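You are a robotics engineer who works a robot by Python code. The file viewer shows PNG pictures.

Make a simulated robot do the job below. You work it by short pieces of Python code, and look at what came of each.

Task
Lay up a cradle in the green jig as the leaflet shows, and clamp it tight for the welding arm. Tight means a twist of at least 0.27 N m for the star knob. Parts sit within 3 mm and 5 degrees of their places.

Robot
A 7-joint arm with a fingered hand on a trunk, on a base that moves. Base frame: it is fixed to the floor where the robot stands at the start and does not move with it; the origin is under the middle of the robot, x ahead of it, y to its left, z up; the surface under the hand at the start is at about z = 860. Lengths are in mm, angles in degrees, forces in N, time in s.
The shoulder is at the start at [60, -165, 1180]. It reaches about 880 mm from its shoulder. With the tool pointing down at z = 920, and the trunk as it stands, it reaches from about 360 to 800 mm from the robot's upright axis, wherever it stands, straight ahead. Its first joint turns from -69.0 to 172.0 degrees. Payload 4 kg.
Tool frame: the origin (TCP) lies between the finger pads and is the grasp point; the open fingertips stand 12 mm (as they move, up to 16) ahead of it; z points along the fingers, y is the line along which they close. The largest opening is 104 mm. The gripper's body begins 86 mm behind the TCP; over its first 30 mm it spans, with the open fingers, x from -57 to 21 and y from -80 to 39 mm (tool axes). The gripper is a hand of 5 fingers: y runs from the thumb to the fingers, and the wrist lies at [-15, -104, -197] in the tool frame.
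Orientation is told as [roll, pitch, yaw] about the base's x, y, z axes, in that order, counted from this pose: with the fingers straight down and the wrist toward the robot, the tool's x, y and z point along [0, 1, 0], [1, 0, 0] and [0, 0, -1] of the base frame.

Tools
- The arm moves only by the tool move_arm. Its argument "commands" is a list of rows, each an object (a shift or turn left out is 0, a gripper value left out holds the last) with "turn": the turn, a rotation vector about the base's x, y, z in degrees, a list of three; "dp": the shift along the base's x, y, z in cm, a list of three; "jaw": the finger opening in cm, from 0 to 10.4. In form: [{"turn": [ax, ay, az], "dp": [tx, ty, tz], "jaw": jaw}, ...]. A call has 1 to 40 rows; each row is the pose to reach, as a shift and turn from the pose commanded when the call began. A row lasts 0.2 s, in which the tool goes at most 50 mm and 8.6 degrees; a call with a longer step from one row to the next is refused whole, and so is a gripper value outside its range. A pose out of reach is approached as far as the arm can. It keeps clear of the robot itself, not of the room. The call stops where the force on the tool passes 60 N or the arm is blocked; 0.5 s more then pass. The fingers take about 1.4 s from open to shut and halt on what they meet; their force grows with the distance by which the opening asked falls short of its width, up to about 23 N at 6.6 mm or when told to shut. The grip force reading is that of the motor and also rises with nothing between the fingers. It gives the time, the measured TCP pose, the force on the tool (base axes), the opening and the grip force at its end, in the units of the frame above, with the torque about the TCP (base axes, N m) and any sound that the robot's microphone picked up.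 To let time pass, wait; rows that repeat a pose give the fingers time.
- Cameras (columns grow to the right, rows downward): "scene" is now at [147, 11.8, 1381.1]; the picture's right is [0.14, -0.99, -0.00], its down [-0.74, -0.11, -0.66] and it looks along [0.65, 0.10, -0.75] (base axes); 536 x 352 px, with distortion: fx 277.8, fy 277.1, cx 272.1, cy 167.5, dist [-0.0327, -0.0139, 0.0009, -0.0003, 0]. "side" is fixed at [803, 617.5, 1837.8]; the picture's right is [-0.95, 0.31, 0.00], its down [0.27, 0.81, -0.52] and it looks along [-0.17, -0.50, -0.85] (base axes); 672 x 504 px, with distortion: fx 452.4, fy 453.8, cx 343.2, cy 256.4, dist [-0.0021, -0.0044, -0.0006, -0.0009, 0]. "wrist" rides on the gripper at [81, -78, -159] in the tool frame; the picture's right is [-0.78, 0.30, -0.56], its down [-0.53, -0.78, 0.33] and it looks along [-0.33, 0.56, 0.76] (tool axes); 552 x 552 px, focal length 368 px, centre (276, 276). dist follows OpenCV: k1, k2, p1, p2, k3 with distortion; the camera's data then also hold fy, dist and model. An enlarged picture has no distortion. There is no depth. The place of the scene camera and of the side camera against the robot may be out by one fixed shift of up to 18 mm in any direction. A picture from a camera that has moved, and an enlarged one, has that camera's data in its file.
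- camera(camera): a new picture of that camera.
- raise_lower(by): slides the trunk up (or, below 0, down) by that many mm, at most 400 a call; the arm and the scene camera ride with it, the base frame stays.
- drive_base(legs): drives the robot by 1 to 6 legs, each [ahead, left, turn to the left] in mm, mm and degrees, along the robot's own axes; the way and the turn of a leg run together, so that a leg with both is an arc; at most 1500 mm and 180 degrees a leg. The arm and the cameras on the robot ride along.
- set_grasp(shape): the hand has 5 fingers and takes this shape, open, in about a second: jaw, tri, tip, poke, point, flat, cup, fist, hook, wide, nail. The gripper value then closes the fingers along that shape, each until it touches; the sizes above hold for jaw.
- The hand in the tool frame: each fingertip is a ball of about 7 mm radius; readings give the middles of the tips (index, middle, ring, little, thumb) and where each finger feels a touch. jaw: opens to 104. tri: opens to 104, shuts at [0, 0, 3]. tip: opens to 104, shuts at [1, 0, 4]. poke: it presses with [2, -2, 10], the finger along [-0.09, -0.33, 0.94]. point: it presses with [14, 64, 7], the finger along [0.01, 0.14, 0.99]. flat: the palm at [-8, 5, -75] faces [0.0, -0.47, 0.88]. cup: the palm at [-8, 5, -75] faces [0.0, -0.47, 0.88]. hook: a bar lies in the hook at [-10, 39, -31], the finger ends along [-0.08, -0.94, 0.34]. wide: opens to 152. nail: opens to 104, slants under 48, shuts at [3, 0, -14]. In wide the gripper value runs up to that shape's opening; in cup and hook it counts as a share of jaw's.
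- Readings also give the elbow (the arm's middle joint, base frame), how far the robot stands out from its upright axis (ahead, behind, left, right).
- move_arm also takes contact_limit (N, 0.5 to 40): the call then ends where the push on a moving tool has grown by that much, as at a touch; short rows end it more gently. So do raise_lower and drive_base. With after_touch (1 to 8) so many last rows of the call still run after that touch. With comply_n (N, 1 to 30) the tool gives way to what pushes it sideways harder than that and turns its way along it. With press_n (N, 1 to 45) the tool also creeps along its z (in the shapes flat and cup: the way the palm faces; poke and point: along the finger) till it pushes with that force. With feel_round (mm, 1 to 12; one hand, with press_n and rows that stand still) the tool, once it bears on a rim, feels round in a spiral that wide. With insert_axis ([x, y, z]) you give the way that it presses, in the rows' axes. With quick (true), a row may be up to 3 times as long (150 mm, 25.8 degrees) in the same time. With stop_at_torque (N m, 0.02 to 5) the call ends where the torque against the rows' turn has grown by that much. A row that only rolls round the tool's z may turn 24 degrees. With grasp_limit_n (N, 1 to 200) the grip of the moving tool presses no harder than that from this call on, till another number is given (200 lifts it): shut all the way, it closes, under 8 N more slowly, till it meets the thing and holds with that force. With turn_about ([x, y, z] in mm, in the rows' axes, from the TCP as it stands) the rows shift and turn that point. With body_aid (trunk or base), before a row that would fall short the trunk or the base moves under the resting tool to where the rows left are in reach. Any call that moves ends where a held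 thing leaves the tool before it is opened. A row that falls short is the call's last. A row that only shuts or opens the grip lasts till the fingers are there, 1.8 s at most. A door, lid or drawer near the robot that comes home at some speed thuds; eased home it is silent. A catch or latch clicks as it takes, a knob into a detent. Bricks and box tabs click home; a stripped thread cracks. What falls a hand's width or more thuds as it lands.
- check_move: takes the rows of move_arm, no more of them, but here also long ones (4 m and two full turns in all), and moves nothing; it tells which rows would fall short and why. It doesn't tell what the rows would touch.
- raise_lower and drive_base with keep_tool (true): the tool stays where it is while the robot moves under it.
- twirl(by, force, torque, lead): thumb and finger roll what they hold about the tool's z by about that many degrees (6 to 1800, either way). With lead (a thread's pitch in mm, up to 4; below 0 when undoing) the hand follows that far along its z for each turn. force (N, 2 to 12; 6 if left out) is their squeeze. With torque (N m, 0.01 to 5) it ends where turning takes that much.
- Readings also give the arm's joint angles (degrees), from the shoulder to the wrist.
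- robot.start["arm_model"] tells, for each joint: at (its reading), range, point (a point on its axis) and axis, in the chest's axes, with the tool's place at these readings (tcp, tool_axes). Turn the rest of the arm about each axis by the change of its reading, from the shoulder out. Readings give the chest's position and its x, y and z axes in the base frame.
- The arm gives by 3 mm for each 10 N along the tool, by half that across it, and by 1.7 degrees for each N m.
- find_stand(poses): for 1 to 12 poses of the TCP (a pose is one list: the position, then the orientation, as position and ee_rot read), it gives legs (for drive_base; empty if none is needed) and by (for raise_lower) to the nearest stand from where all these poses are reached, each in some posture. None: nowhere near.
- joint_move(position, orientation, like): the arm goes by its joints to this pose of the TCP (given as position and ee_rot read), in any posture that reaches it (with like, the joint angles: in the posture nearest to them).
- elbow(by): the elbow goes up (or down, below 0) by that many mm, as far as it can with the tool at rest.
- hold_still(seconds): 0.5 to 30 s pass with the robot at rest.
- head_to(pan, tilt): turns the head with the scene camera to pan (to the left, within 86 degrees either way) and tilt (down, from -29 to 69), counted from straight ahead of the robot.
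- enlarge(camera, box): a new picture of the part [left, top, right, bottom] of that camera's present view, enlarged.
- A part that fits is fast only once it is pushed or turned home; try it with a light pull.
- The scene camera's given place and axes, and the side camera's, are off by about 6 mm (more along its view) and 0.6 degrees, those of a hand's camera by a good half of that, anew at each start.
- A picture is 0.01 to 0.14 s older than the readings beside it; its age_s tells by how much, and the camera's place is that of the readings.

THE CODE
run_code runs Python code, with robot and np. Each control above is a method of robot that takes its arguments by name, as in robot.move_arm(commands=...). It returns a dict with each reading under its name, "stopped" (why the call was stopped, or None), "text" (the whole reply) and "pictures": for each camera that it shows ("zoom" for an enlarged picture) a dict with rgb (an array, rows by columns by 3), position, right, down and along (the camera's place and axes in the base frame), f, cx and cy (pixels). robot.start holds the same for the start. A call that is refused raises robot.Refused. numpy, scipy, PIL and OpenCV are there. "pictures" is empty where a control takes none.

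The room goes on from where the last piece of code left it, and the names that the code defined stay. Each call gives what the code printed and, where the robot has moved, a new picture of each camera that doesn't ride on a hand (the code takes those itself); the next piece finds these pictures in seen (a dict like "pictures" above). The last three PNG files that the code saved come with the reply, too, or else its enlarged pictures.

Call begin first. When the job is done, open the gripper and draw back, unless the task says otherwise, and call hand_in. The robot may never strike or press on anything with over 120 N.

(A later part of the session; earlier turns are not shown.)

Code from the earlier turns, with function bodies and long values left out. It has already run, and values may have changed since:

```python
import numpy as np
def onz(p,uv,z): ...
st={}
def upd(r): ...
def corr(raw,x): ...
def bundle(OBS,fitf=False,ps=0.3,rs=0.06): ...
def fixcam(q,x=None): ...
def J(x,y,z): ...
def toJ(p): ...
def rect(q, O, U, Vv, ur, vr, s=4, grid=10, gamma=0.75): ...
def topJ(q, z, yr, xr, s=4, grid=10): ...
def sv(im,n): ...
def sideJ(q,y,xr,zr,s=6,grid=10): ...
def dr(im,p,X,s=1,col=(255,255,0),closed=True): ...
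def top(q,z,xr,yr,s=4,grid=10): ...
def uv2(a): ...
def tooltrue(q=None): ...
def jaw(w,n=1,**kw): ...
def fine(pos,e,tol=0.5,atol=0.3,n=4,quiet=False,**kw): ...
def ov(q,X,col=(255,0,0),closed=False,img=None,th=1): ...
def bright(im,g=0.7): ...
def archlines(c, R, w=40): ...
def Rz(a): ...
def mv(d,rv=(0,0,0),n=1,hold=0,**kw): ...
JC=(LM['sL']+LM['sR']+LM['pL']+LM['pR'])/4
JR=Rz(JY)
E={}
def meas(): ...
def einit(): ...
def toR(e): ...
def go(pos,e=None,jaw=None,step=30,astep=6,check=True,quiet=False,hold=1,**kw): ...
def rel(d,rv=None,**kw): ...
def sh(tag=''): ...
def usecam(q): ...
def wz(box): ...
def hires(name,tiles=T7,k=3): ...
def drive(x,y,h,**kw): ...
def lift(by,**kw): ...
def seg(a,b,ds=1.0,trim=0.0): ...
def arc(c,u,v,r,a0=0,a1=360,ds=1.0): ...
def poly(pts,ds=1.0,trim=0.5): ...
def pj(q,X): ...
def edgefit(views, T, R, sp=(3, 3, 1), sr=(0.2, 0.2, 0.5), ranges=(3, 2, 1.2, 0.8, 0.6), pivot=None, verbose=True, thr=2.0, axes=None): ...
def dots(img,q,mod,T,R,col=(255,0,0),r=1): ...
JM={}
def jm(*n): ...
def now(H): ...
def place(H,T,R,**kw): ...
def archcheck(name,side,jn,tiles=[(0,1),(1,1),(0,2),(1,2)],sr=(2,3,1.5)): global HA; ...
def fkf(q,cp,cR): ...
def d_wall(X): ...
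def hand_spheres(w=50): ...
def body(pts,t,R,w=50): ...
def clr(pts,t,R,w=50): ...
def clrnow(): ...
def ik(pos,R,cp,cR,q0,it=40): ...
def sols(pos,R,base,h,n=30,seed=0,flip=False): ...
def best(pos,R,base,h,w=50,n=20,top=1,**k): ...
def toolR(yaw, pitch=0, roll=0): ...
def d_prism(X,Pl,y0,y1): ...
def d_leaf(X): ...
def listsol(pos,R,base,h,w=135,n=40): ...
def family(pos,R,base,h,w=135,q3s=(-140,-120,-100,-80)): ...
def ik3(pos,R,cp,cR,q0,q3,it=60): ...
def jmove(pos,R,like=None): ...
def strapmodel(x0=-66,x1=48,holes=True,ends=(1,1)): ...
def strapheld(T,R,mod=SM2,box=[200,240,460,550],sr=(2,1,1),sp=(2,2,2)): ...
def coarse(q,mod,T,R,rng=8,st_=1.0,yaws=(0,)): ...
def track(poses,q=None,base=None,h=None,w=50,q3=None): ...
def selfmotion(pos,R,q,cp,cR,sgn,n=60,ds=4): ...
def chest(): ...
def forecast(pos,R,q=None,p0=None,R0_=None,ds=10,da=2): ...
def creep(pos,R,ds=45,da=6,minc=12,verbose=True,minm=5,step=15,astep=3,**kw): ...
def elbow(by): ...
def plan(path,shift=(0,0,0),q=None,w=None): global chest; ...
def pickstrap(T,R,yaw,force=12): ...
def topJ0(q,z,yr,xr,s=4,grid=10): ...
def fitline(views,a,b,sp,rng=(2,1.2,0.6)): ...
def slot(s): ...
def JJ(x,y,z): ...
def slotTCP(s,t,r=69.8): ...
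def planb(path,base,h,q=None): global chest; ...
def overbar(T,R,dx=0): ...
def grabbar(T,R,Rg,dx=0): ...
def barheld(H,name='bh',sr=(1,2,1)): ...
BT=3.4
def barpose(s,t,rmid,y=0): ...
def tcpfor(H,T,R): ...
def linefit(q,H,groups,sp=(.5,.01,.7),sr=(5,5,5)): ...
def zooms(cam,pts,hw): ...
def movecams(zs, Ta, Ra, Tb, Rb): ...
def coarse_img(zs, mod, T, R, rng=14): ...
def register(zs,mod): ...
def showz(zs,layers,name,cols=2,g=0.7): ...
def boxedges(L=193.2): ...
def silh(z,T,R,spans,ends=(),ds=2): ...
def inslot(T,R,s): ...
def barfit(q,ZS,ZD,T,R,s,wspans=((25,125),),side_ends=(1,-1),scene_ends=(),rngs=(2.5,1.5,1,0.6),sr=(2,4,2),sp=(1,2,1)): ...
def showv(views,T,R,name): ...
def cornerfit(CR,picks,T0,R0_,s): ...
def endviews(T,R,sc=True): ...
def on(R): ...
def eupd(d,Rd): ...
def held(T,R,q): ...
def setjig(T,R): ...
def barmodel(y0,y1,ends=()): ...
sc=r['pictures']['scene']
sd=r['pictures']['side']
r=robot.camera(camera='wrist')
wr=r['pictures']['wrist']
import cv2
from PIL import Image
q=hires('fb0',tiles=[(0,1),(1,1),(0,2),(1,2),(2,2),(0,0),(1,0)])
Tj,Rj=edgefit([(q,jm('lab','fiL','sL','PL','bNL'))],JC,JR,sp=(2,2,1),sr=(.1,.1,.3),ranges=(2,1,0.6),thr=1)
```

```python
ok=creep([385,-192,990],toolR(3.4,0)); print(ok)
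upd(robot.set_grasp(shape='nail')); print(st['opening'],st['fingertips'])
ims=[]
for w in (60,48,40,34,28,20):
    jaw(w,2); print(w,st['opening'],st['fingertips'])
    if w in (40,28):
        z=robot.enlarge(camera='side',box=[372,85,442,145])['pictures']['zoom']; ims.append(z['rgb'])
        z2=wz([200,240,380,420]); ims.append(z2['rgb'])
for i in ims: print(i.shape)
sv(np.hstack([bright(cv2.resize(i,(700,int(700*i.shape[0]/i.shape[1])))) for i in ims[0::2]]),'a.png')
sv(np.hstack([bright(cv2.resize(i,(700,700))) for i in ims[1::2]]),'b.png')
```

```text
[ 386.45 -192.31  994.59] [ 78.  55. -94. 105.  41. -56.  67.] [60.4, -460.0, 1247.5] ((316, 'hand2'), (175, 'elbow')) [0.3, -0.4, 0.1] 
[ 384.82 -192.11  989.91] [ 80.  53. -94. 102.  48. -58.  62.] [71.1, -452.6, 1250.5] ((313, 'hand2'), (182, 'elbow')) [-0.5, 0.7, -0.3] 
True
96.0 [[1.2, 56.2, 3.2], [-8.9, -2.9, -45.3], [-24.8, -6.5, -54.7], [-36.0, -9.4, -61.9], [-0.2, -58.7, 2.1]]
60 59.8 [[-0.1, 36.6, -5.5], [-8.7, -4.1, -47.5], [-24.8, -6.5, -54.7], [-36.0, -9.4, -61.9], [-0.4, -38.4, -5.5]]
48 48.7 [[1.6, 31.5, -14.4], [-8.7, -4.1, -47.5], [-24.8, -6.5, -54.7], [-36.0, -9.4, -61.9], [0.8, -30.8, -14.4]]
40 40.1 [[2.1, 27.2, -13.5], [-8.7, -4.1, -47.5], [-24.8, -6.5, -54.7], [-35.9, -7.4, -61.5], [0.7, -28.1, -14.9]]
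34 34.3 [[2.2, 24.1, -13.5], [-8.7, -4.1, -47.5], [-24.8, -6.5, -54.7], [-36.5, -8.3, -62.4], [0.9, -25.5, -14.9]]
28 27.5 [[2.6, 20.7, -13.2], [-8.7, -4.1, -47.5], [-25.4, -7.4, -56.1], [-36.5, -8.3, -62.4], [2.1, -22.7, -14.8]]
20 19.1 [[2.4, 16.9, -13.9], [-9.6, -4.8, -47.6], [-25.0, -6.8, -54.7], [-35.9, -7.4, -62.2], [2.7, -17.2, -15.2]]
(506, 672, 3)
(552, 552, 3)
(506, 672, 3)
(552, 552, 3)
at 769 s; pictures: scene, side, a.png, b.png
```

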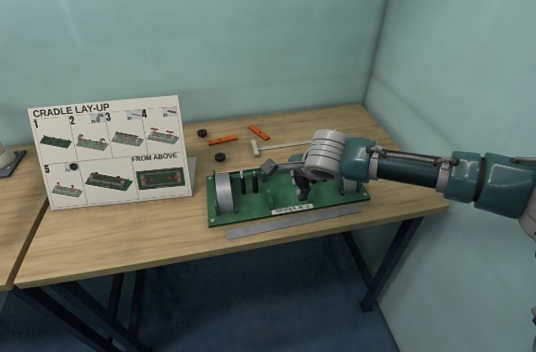

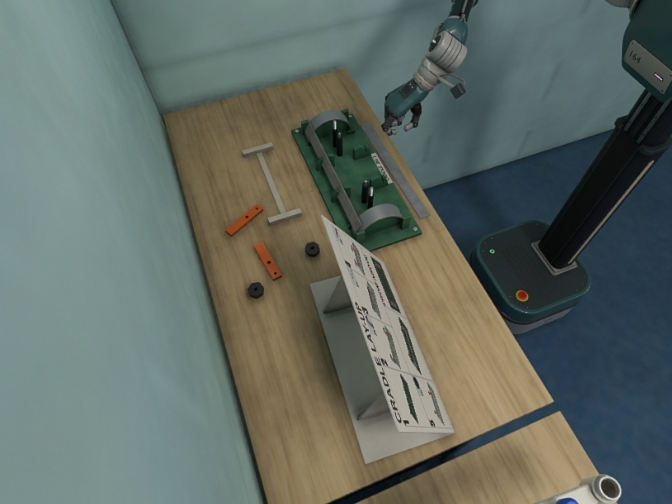

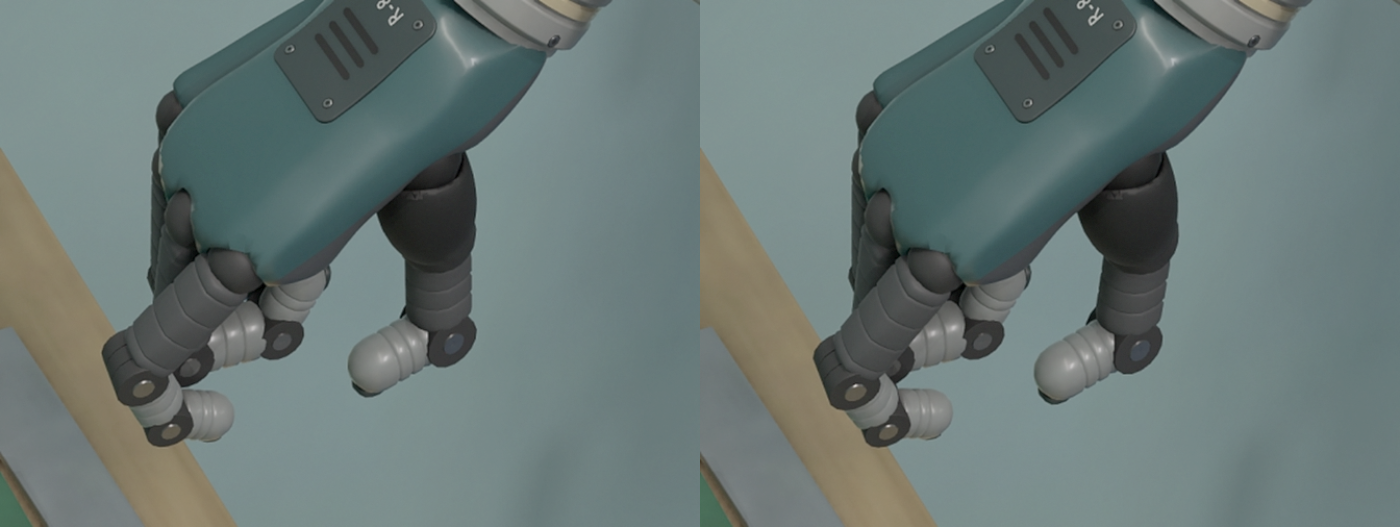

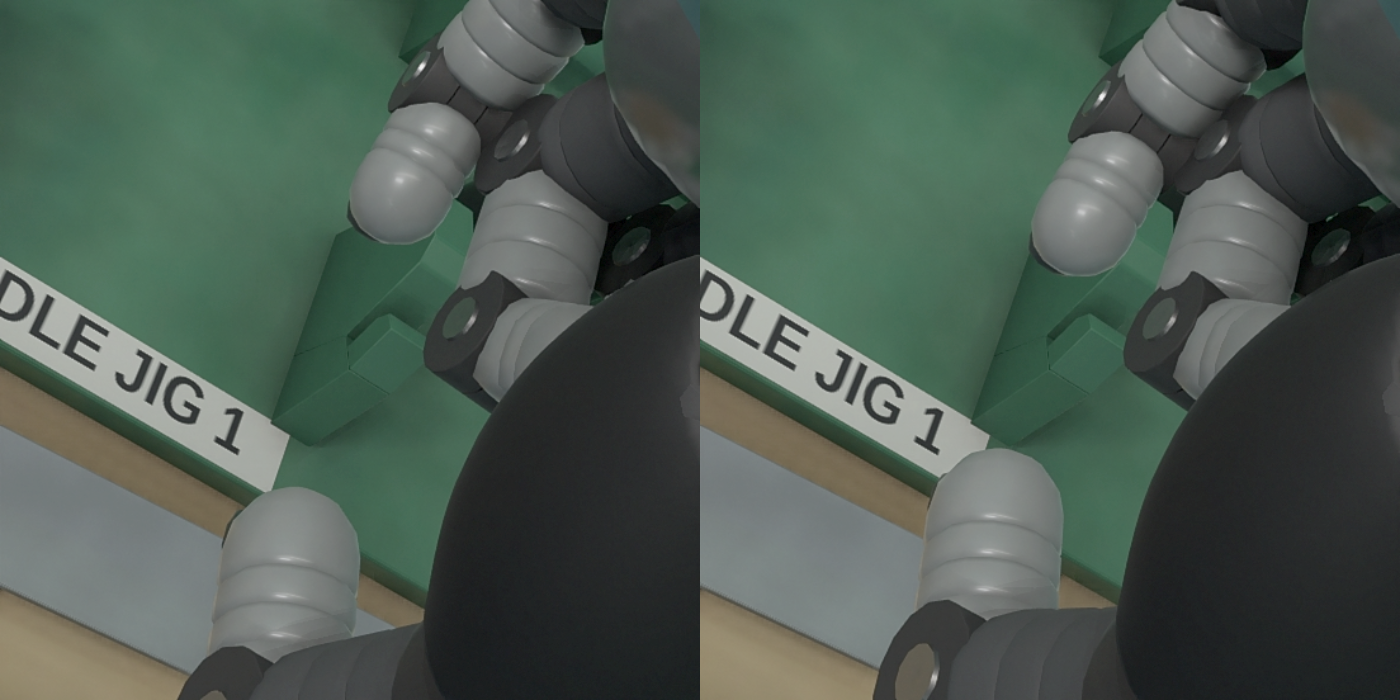

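```python
q=hires('fb1',tiles=[(0,1),(1,1),(0,2),(1,2),(2,2),(0,0),(1,0)])
Tj,Rj=edgefit([(q,jm('lab','fiL','sL','PL','bNL'))],JC,JR,sp=(2,2,1),sr=(.1,.1,.3),ranges=(2,1,0.6),thr=1); print(Tj,np.degrees(np.arctan2(Rj[1,0],Rj[0,0]))); setjig(Tj,Rj)
BF=np.vstack([seg([15,-190,0],[15,150,0],3),seg([-15,-190,-3],[-15,150,-3],3),seg([-14,-193.2,0],[14,-193.2,0],0.5)])
Tb=J(-126.9,0.5,862.5); Rb=Rz(3.4+2)
Tb,Rb=edgefit([(q,BF)],Tb,Rb,sp=(2,2,.01),sr=(.01,.01,.5),ranges=(3,2,1,0.6),thr=1); print(Tb,toJ(Tb),np.degrees(np.arctan2(Rb[1,0],Rb[0,0])))
im=bright(q['rgb']); dots(im,q,BF,Tb,Rb); sv(im,'a.png')
for k in JM: print(k,JM[k][:,:3].min(0),JM[k][:,:3].max(0))
Rp=toolR(3.4,-30)
plan([(JJ(-129,60,930),Rp),(JJ(-129,60,872),Rp),(JJ(-125,200,872),Rp),(JJ(-125,350,872),Rp)])
```

```text
fit dx [0.8, -0.54, -0.73, -0.01, 0.01, -0.16] n 207 / 343 med|e| 0.087 sd [1.15, 0.79, 0.17, 0.05, 0.07, 0.03]
[ 518.45 -188.32    0.8 ] 3.3410920821848538
fit dx [-0.15, -0.3, -0.0, -0.0, 0.0, 0.02] n 242 / 282 med|e| 0.136 sd [0.03, 0.07, 0.01, 0.01, 0.01, 0.02]
[ 391.69 -195.09  863.32] [-127.04    0.19  862.5 ] 5.415796905446255
bNR [ -92.05 -231.7   874.9 ] [ -80.55 -221.3   874.9 ]
bFR [  80.55 -231.7   874.9 ] [  92.05 -221.3   874.9 ]
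bNL [-92.05 221.3  874.9 ] [-80.55 231.7  874.9 ]
bFL [ 80.55 221.3  874.9 ] [ 92.05 231.7  874.9 ]
sL [ -3.19 124.9  966.1 ] [  3.2 131.3 966.1]
PL [ -9.   83.  939.4] [  9.  101.  939.4]
fiL [-62.76 174.   877.19] [ 62.76 174.   934.7 ]
foL [-62.76 196.   877.19] [ 62.76 196.   934.7 ]
sR [  -3.19 -131.3   966.1 ] [   3.2 -124.9  966.1]
PR [  -9.  -101.   939.4] [  9.  -83.  939.4]
fiR [ -62.76 -174.    877.19] [  62.76 -174.    934.7 ]
foR [ -62.76 -196.    877.19] [  62.76 -196.    934.7 ]
lab [-99.2 -60.1 871.6] [-83.2  60.1 871.6]
labF [-99.2 -60.1 871.6] [-83.2  35.  871.6]
   [ 385. -135.  930.] [ 58.  47. -93. 105. -13. -59.  99.] (37, 4) clr 182 elbow z 1161
   [ 385. -135.  872.] [ 53.  44. -94.  97. -21. -56. 105.] (40, 4) clr 208 elbow z 1133
   [381.   5. 872.] [ 53.  24. -93.  89. -17. -67. 100.] (47, 2) clr 151 elbow z 1097
   [372. 154. 872.] [ 52.   0. -93.  69. -16. -71.  98.] (23, 2) clr 133 elbow z 1082
at 769 s; pictures: a.png
```

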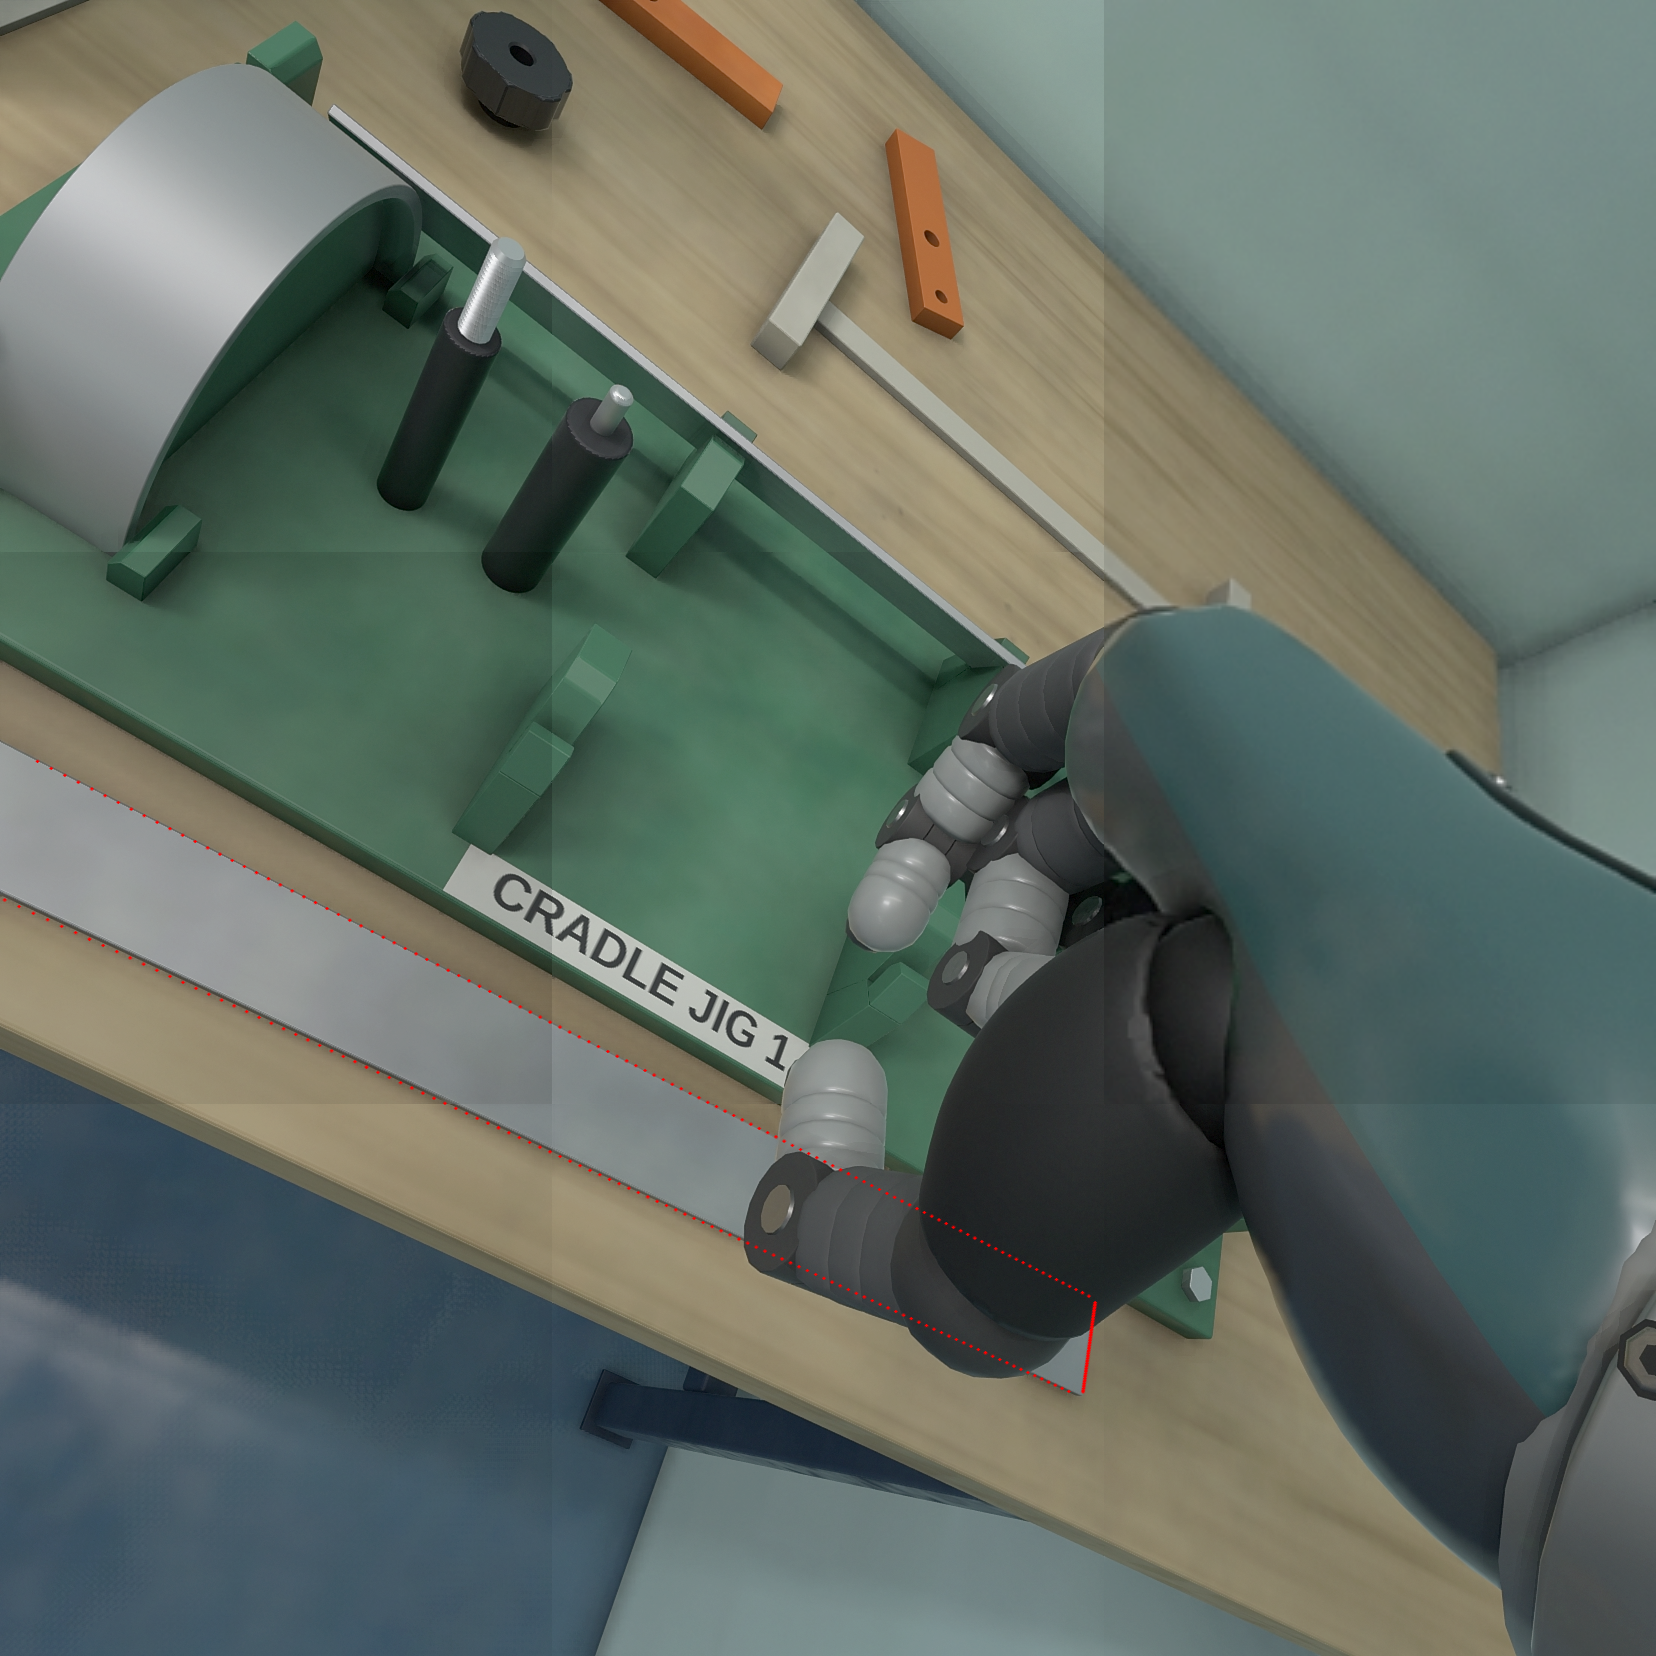

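```python
upd(robot.set_grasp(shape='poke')); print(st['opening'],st['fingertips'])
Rp=toolR(3.4,-30)
ok=creep(J(-130,60,920),Rp,verbose=False,contact_limit=5); print(ok, st['fingertips'])
z=robot.enlarge(camera='side',box=[360,110,470,200])['pictures']['zoom']; sv(bright(z['rgb']),'a.png')
q=hires('pk',tiles=[(1,1),(0,1),(1,2)]); sv(bright(q['rgb'])[400:1500,300:1400],'b.png')
```

```text
0.1 [[0.4, 6.9, 3.8], [-9.3, -3.2, -43.7], [-25.1, -7.1, -49.5], [-38.6, -8.8, -55.8], [11.0, 0.9, -38.9]]
[ 385.51 -135.59  920.83] [ 58.  47. -94. 104. -14. -59. 100.] [63.2, -425.9, 1158.3] ((264, 'hand0'), (207, 'elbow')) [0.7, 1.1, 0.3] 
True [[1.5, -0.1, 2.7], [-9.3, -4.3, -47.2], [-24.9, -6.5, -55.0], [-38.0, -6.9, -62.4], [6.4, -2.7, -41.0]]
at 777 s; pictures: scene, side, a.png, b.png
```

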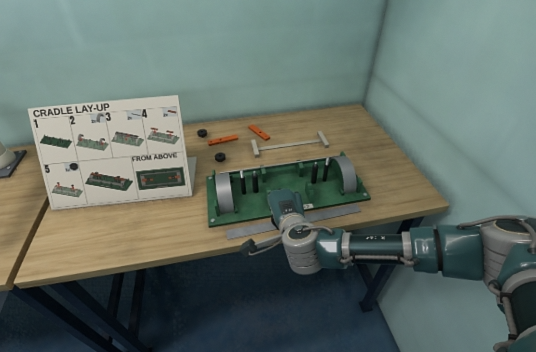

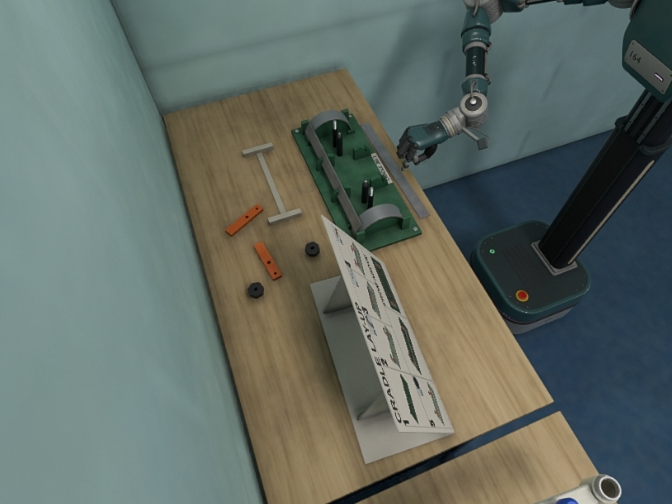

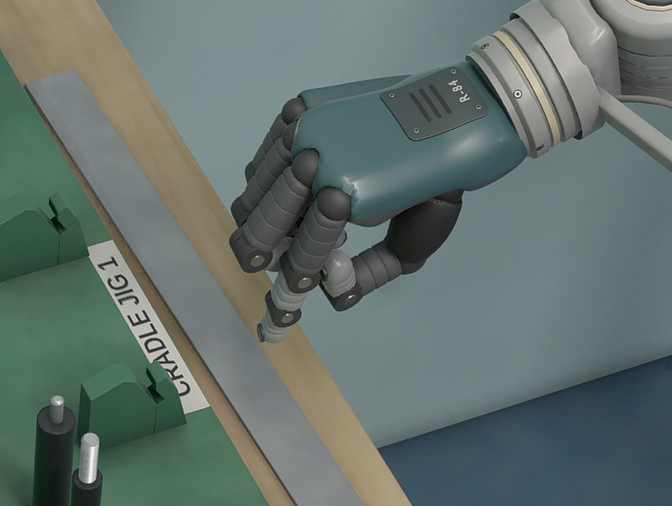

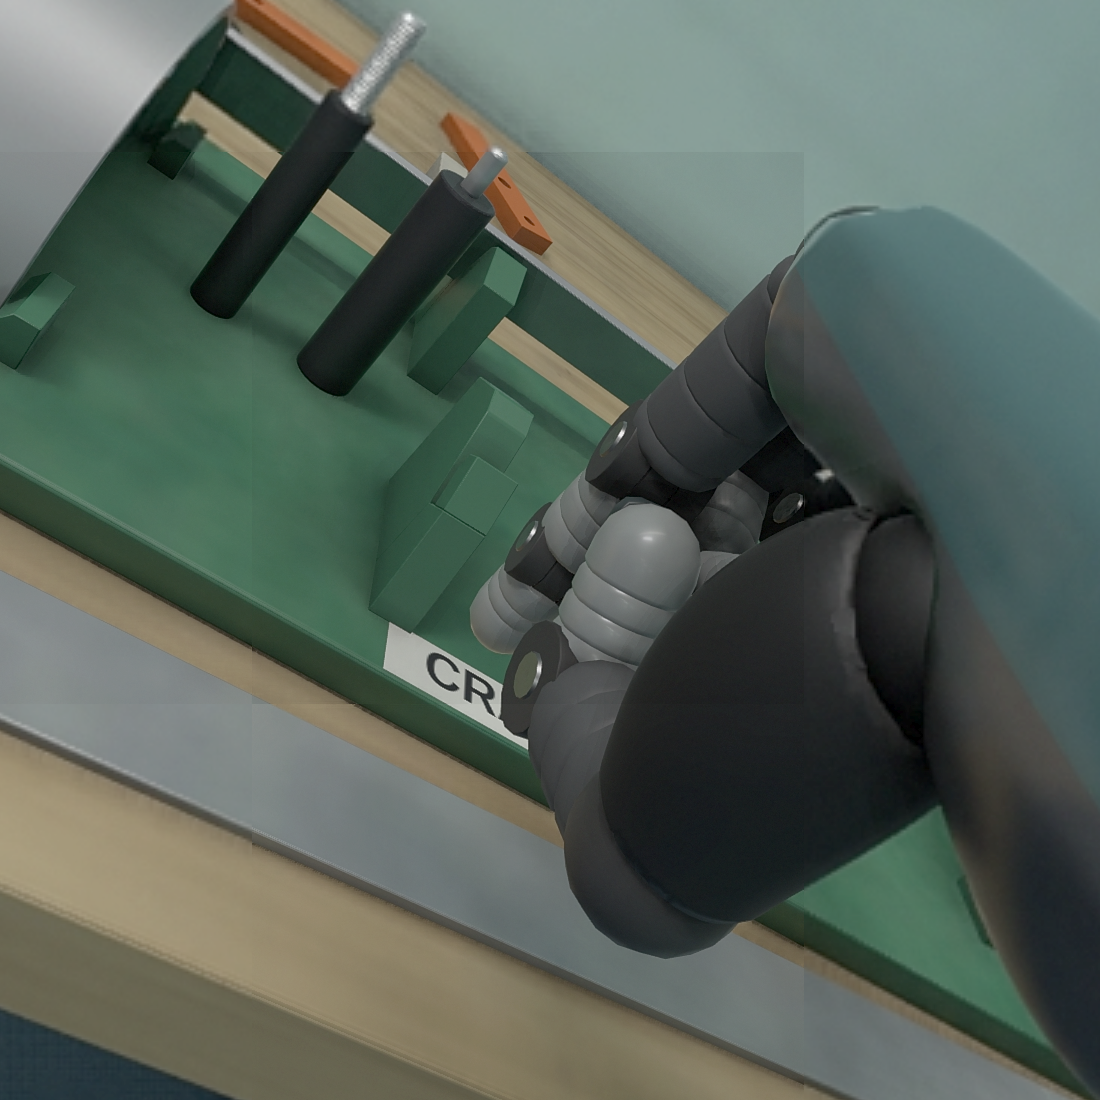

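```python
def barside():
    z=robot.enlarge(camera='side',box=[350,110,500,300])['pictures']['zoom']; return z
z0=barside()
tip=np.array([1.5,-0.1,2.7])
def ballat(p,R): return p-R@tip
go(ballat(J(-129,60,880),Rp),Rp,step=8,contact_limit=3); assert not st['stopped']
go(ballat(J(-129,60,866),Rp),Rp,step=1.5,contact_limit=3)
print('ball',toJ(E['p']+E['R']@tip), st['fingertips'])
upd(robot.hold_still(seconds=1)); sh()
```

```text
est [ 385.15 -137.59  883.3 ] [ -0.04 -29.97   3.41] F [0.9, -0.3, -0.3] T [0.02, 0.01, 0.01] open 0.1 ff 0.0 stop None 
 est [ 385.11 -136.01  871.06] [ -0.   -29.98   3.4 ] F [-0.8, -0.9, 2.2] T [0.01, 0.0, -0.03] open 0.1 ff 0.2 stop stopped in row 11: the force on the tool changed by as much as was asked; the commanded pose now lies on the row's line, as far along as the tool got {'touch': [[2.0, -2.9, 7.1], None, None, None, None], 'stopped in row 11': "the force on the tool changed by as much as was asked; the commanded pose now lies on the row's line, as far along as the tool got"}
ball [-128.9    61.06  867.88] [[1.5, -0.1, 2.7], [-9.3, -4.3, -47.2], [-24.9, -6.5, -55.0], [-38.0, -6.9, -62.4], [6.4, -2.7, -41.0]]
 est [ 385.11 -136.01  871.06] [ -0.   -29.98   3.4 ] F [-0.3, 0.4, 1.7] T [0.0, 0.01, -0.02] open 0.1 ff 0.1 stop None {'mean force': [-0.45, 0.21, 1.97], 'touch': [[3.4, -1.4, 7.7], None, None, None, None]}
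at 783 s; pictures: scene, side, 1696_zoom.png
```

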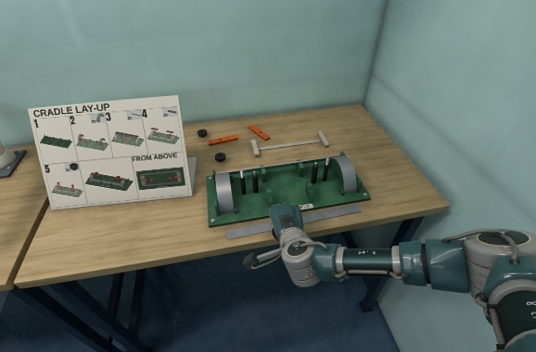

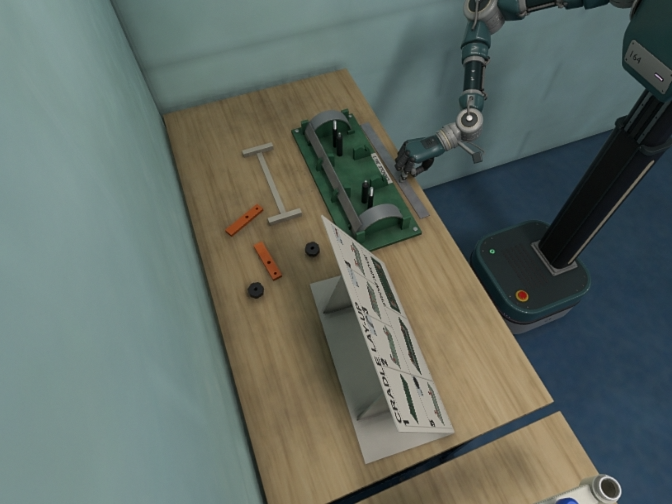

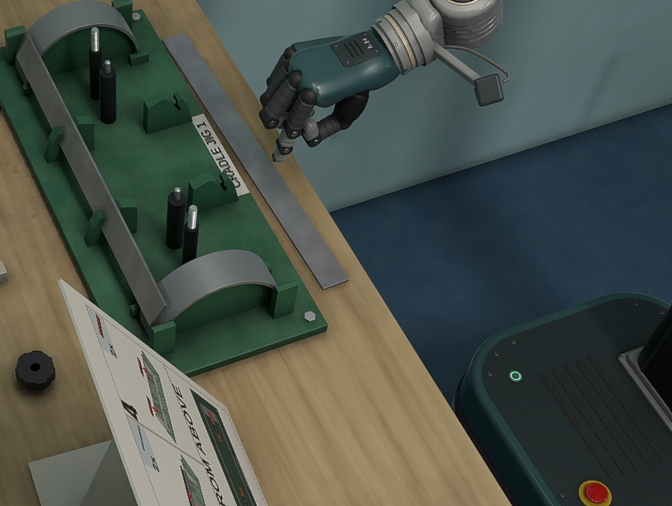

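```python
rel([0,0,-1.5],hold=3); 
p0=E['p'].copy()
rel(JR@[0,25,0],step=4,hold=3)
z1=barside(); sv(np.hstack([z0['rgb'],z1['rgb']]),'a.png'); print(st['fingertips'])
```

```text
est [ 385.08 -136.74  870.36] [ -0.01 -29.97   3.41] F [0.0, 0.0, 3.0] T [0.0, -0.01, 0.02] open 0.1 ff 0.1 stop None {'mean force': [0.18, 0.0, 3.13], 'touch': [[1.7, -1.8, 8.0], None, None, None, None]}
 est [ 383.1  -111.58  870.55] [  0.03 -30.     3.4 ] F [0.5, -1.4, 2.5] T [0.01, -0.02, 0.0] open 0.1 ff 0.0 stop None {'mean force': [-0.09, -1.1, 3.11], 'touch': [[2.0, -2.1, 7.9], None, None, None, None]}
[[1.6, 0.5, 3.5], [-9.3, -4.3, -47.2], [-24.9, -6.5, -55.0], [-38.0, -6.9, -62.4], [6.4, -2.7, -41.0]]
at 786 s; pictures: scene, side, a.png
```

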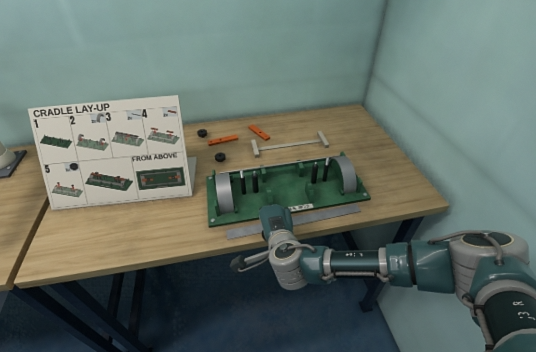

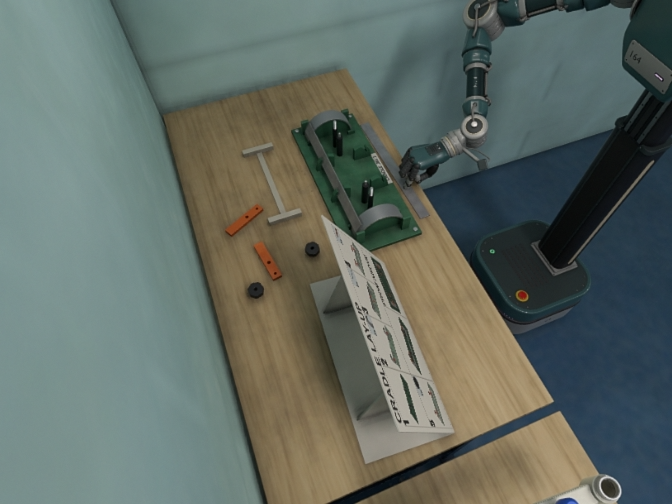

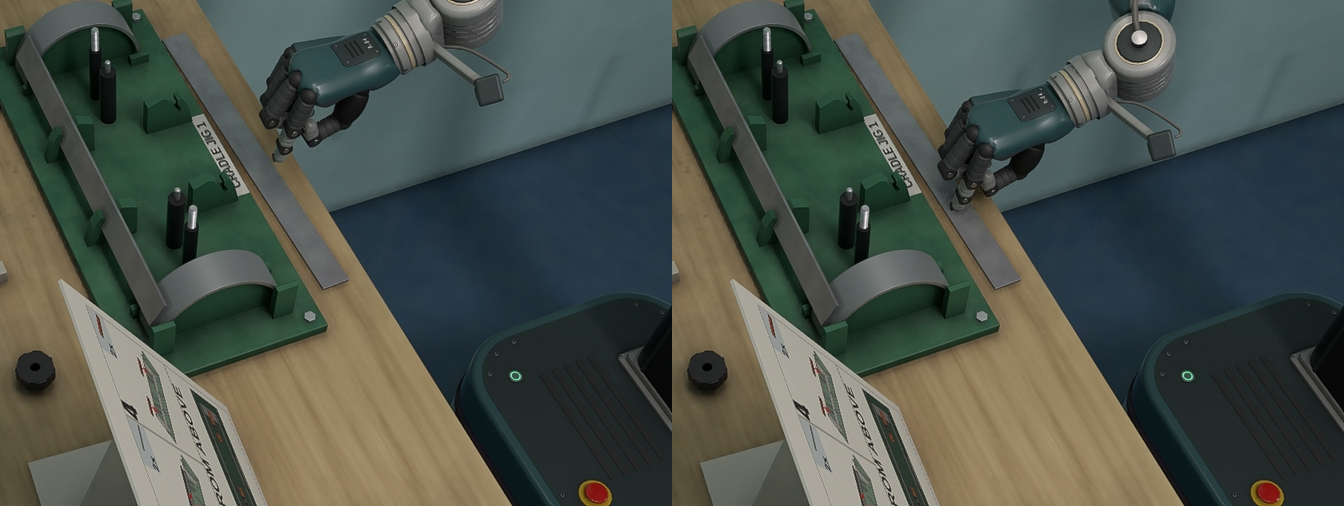

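```python
rel([0,0,25],step=8)
ok=creep(ballat(J(-127,-210,892),Rp),Rp,verbose=False,contact_limit=4,ds=60); print(ok)
pc=Tb+Rb@[-8,-193.2-12,0]
go(ballat(np.r_[pc[:2],875],Rp),Rp,step=5,contact_limit=3); assert not st['stopped']
go(ballat(np.r_[pc[:2],863],Rp),Rp,step=1.2,contact_limit=2.5)
print('ball',toJ(E['p']+E['R']@tip))
z=robot.enlarge(camera='side',box=[345,100,415,160])['pictures']['zoom']; sv(bright(z['rgb']),'a.png')
q=hires('pk',tiles=[(1,1),(0,1),(1,2)]); sv(bright(q['rgb'])[400:1500,0:1400],'b.png')
```

```text
est [ 383.62 -111.23  895.27] [  0.01 -29.97   3.42] F [0.2, 0.8, 0.5] T [0.01, 0.0, 0.01] open 0.1 ff 0.2 stop None 
[ 403.04 -405.6   896.07] [ 47.  69. -83.  85. -43. -20. 129.] [-38.2, -507.3, 1199.6] ((499, 'hand1'), (131, 'elbow')) [-0.3, -1.0, 0.3] 
True
 est [ 402.13 -401.93  877.1 ] [  0.01 -29.97   3.41] F [-0.2, -0.7, -0.1] T [-0.01, 0.02, 0.0] open 0.1 ff 0.1 stop None 
 est [ 402.61 -401.75  867.59] [  0.01 -29.97   3.36] F [-0.5, -0.2, 1.8] T [0.01, -0.01, 0.06] open 0.1 ff 0.1 stop stopped in row 11: the force on the tool changed by as much as was asked; the commanded pose now lies on the row's line, as far along as the tool got {'touch': [[2.0, -2.6, 7.9], None, None, None, None], 'stopped in row 11': "the force on the tool changed by as much as was asked; the commanded pose now lies on the row's line, as far along as the tool got"}
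ball [-126.92 -205.25  864.28]
at 806 s; pictures: scene, side, a.png, b.png
```

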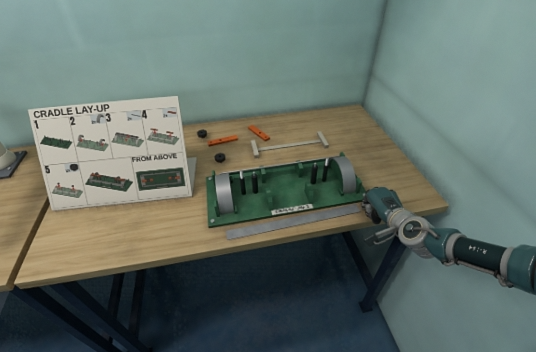

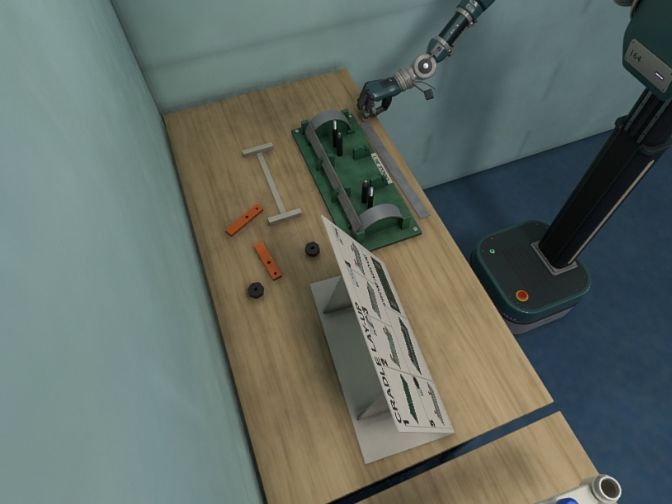

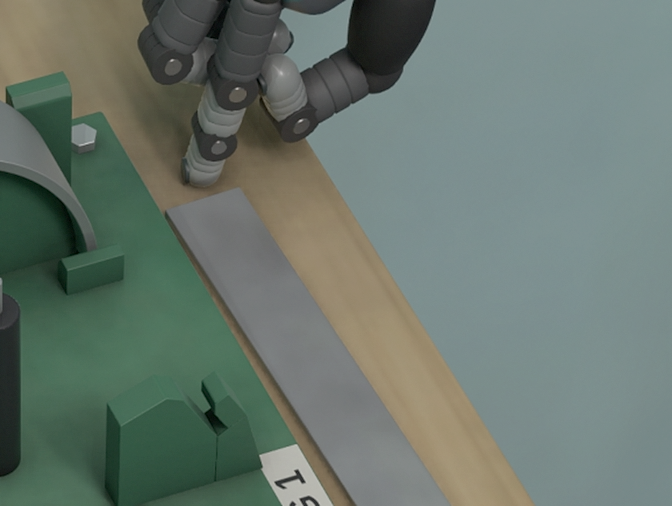

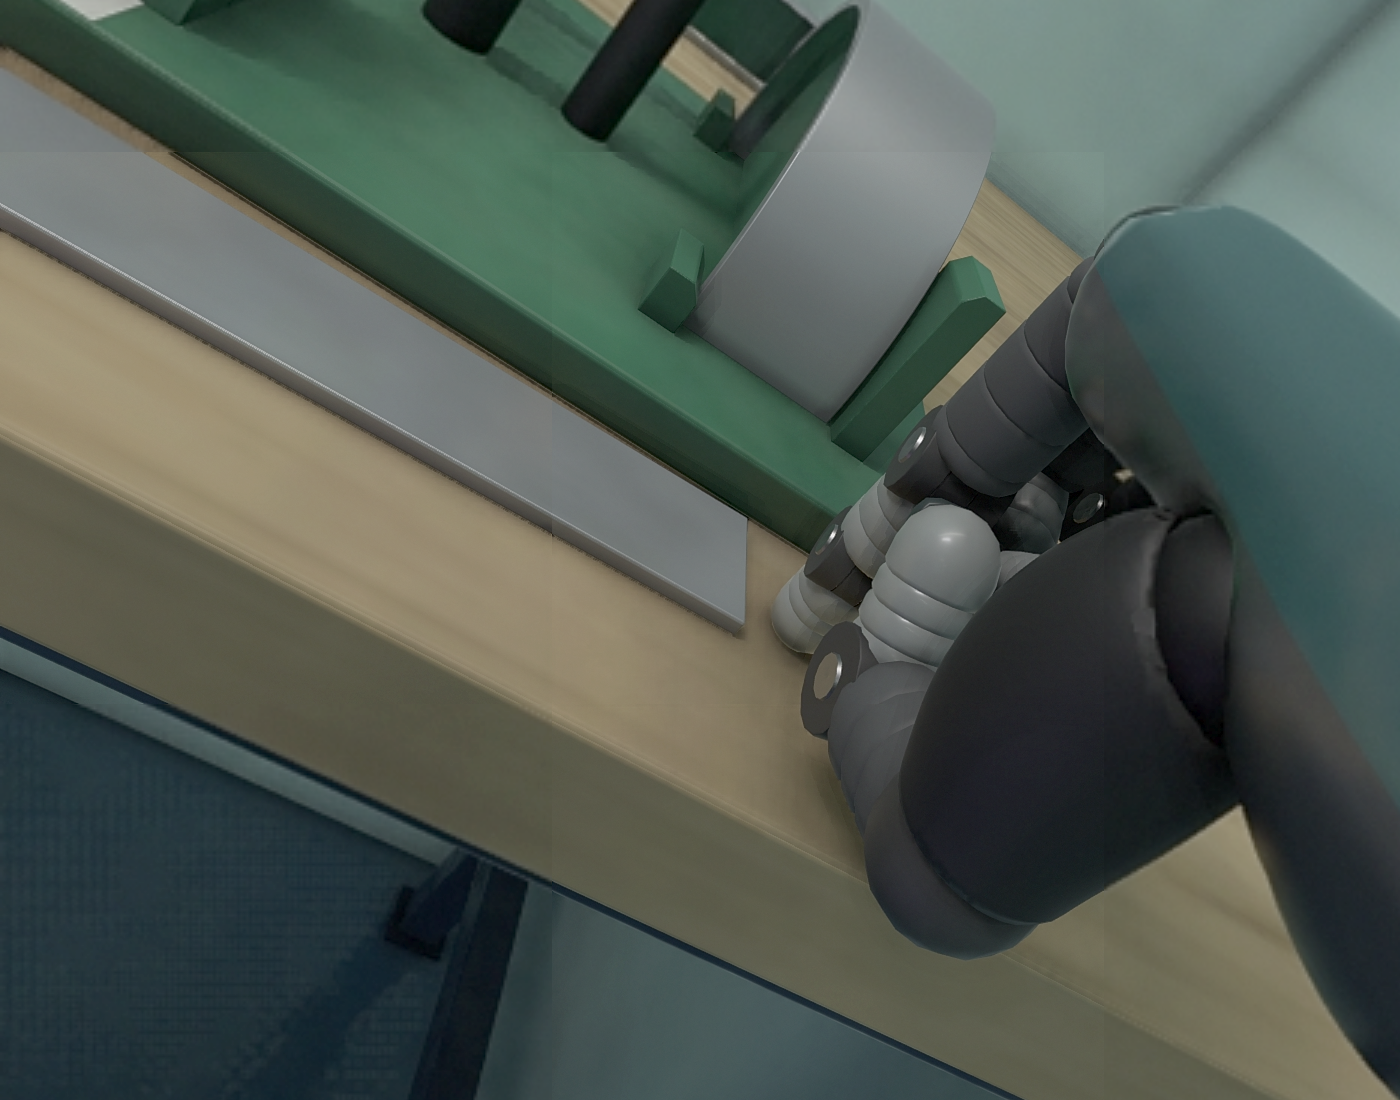

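```python
BF2=np.vstack([seg([15,-190,0],[15,-20,0],2),seg([-15,-190,0],[-15,-20,0],2),seg([-10,-193.2,0],[14,-193.2,0],0.5)])
def barfit(T,R):
    q=hires('pk',tiles=[(1,1),(0,1)])
    T,R=coarse(q,BF2,T,R,rng=4,yaws=(-1,-.5,0,.5,1))
    T,R=edgefit([(q,BF2)],T,R,sp=(2,2,.01),sr=(.01,.01,.5),ranges=(1.5,1,0.6),thr=1,pivot=T+R@[0,-150,0],verbose=False)
    yaw=np.degrees(np.arctan2(R[1,0],R[0,0]))
    print('bar',toJ(T),'heading',round(yaw-3.4,2),'ball in bar',R.T@(E['p']+E['R']@tip-T))
    im=bright(q['rgb']); dots(im,q,BF2,T,R); sv(im[300:1300,0:1100],'a.png')
    return T,R
rel(JR@[-0.5,50,0],step=4,hold=2,contact_limit=6)
Tb,Rb=barfit(Tb+JR@[0,44,0],Rb)
```

```text
est [ 399.74 -351.84  868.24] [  0.   -29.96   3.37] F [0.7, -1.3, 1.2] T [-0.02, -0.01, -0.03] open 0.1 ff 0.0 stop None {'mean force': [0.35, -0.98, 1.33], 'touch': [[5.3, -2.7, 5.8], None, None, None, None]}
bar [-127.37   40.15  862.47] heading 1.68 ball in bar [  -5.42 -195.33    2.57]
at 810 s; pictures: scene, side, a.png
```

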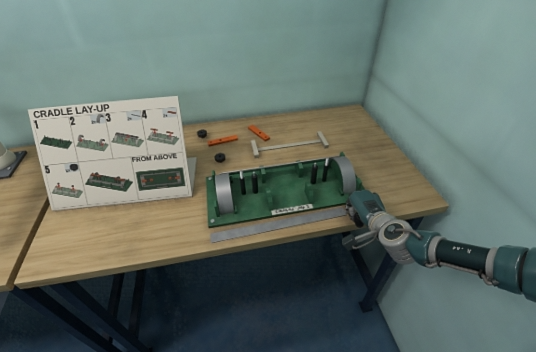

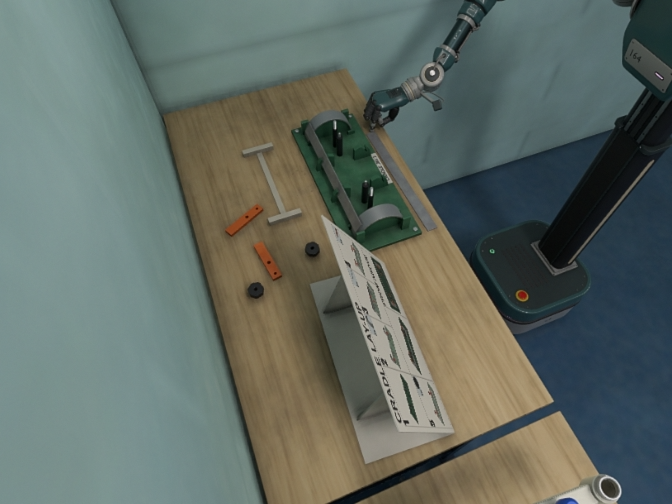

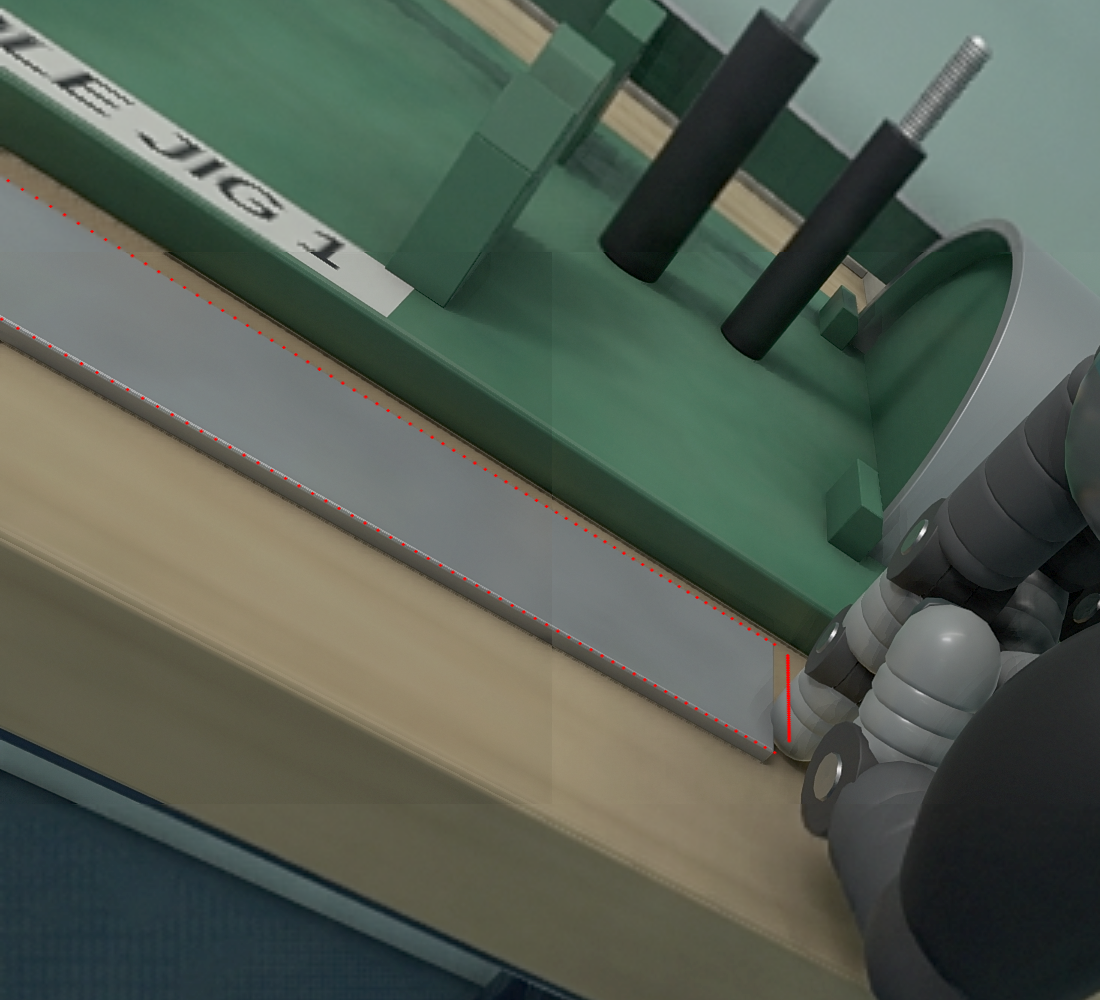

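```python
def barfit(T,R):
    q=hires('pk',tiles=[(1,1),(0,1)])
    b=R.T@(E['p']+E['R']@tip-T); T=T+R@[0,b[1]+198.5,0]
    T,R=edgefit([(q,BF2)],T,R,sp=(2,1,.01),sr=(.01,.01,.7),ranges=(3,2,1,0.6),thr=1,pivot=T+R@[0,-150,0],verbose=False)
    yaw=np.degrees(np.arctan2(R[1,0],R[0,0])); b=R.T@(E['p']+E['R']@tip-T)
    print('bar',toJ(T),'heading',round(yaw-3.4,2),'ball in bar',b)
    im=bright(q['rgb']); dots(im,q,BF2,T,R); sv(im[300:1300,0:1100],'a.png')
    return T,R,yaw-3.4,b
Tb,Rb,hd,b=barfit(Tb,Rb)
for i in range(2):
    c=hd+np.degrees(np.arctan2(b[0],198))   # heading of line contact->COM
    u=np.clip(c+1.0*hd,-3,3)
    rel(JR@[-60*np.sin(np.radians(u)),60,0],step=4,hold=2,contact_limit=6); assert not st['stopped']
    Tb,Rb,hd,b=barfit(Tb+JR@[-60*np.sin(np.radians(c)),60,0],Rb)
```

```text
bar [-127.41   43.77  862.44] heading 1.66 ball in bar [  -5.45 -198.95    2.6 ]
 est [ 394.2  -292.03  868.47] [  0.01 -29.97   3.37] F [1.0, -1.4, 1.4] T [0.01, -0.02, -0.03] open 0.1 ff 0.0 stop None {'mean force': [0.18, -1.2, 0.8], 'touch': [[5.6, -1.4, 7.7], None, None, None, None]}
bar [-125.11  102.66  862.43] heading 2.0 ball in bar [ -10.93 -197.62    2.87]
 est [ 390.25 -232.96  868.22] [ -0.01 -30.     3.38] F [-0.2, 0.0, 0.6] T [0.01, -0.05, 0.0] open 0.1 ff 0.0 stop None {'mean force': [0.16, -0.88, 0.64], 'touch': [[4.5, -2.1, 6.8], None, None, None, None]}
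bar [-126.08  162.78  862.43] heading 1.91 ball in bar [ -10.17 -198.57    2.65]
at 819 s; pictures: scene, side, a.png
```

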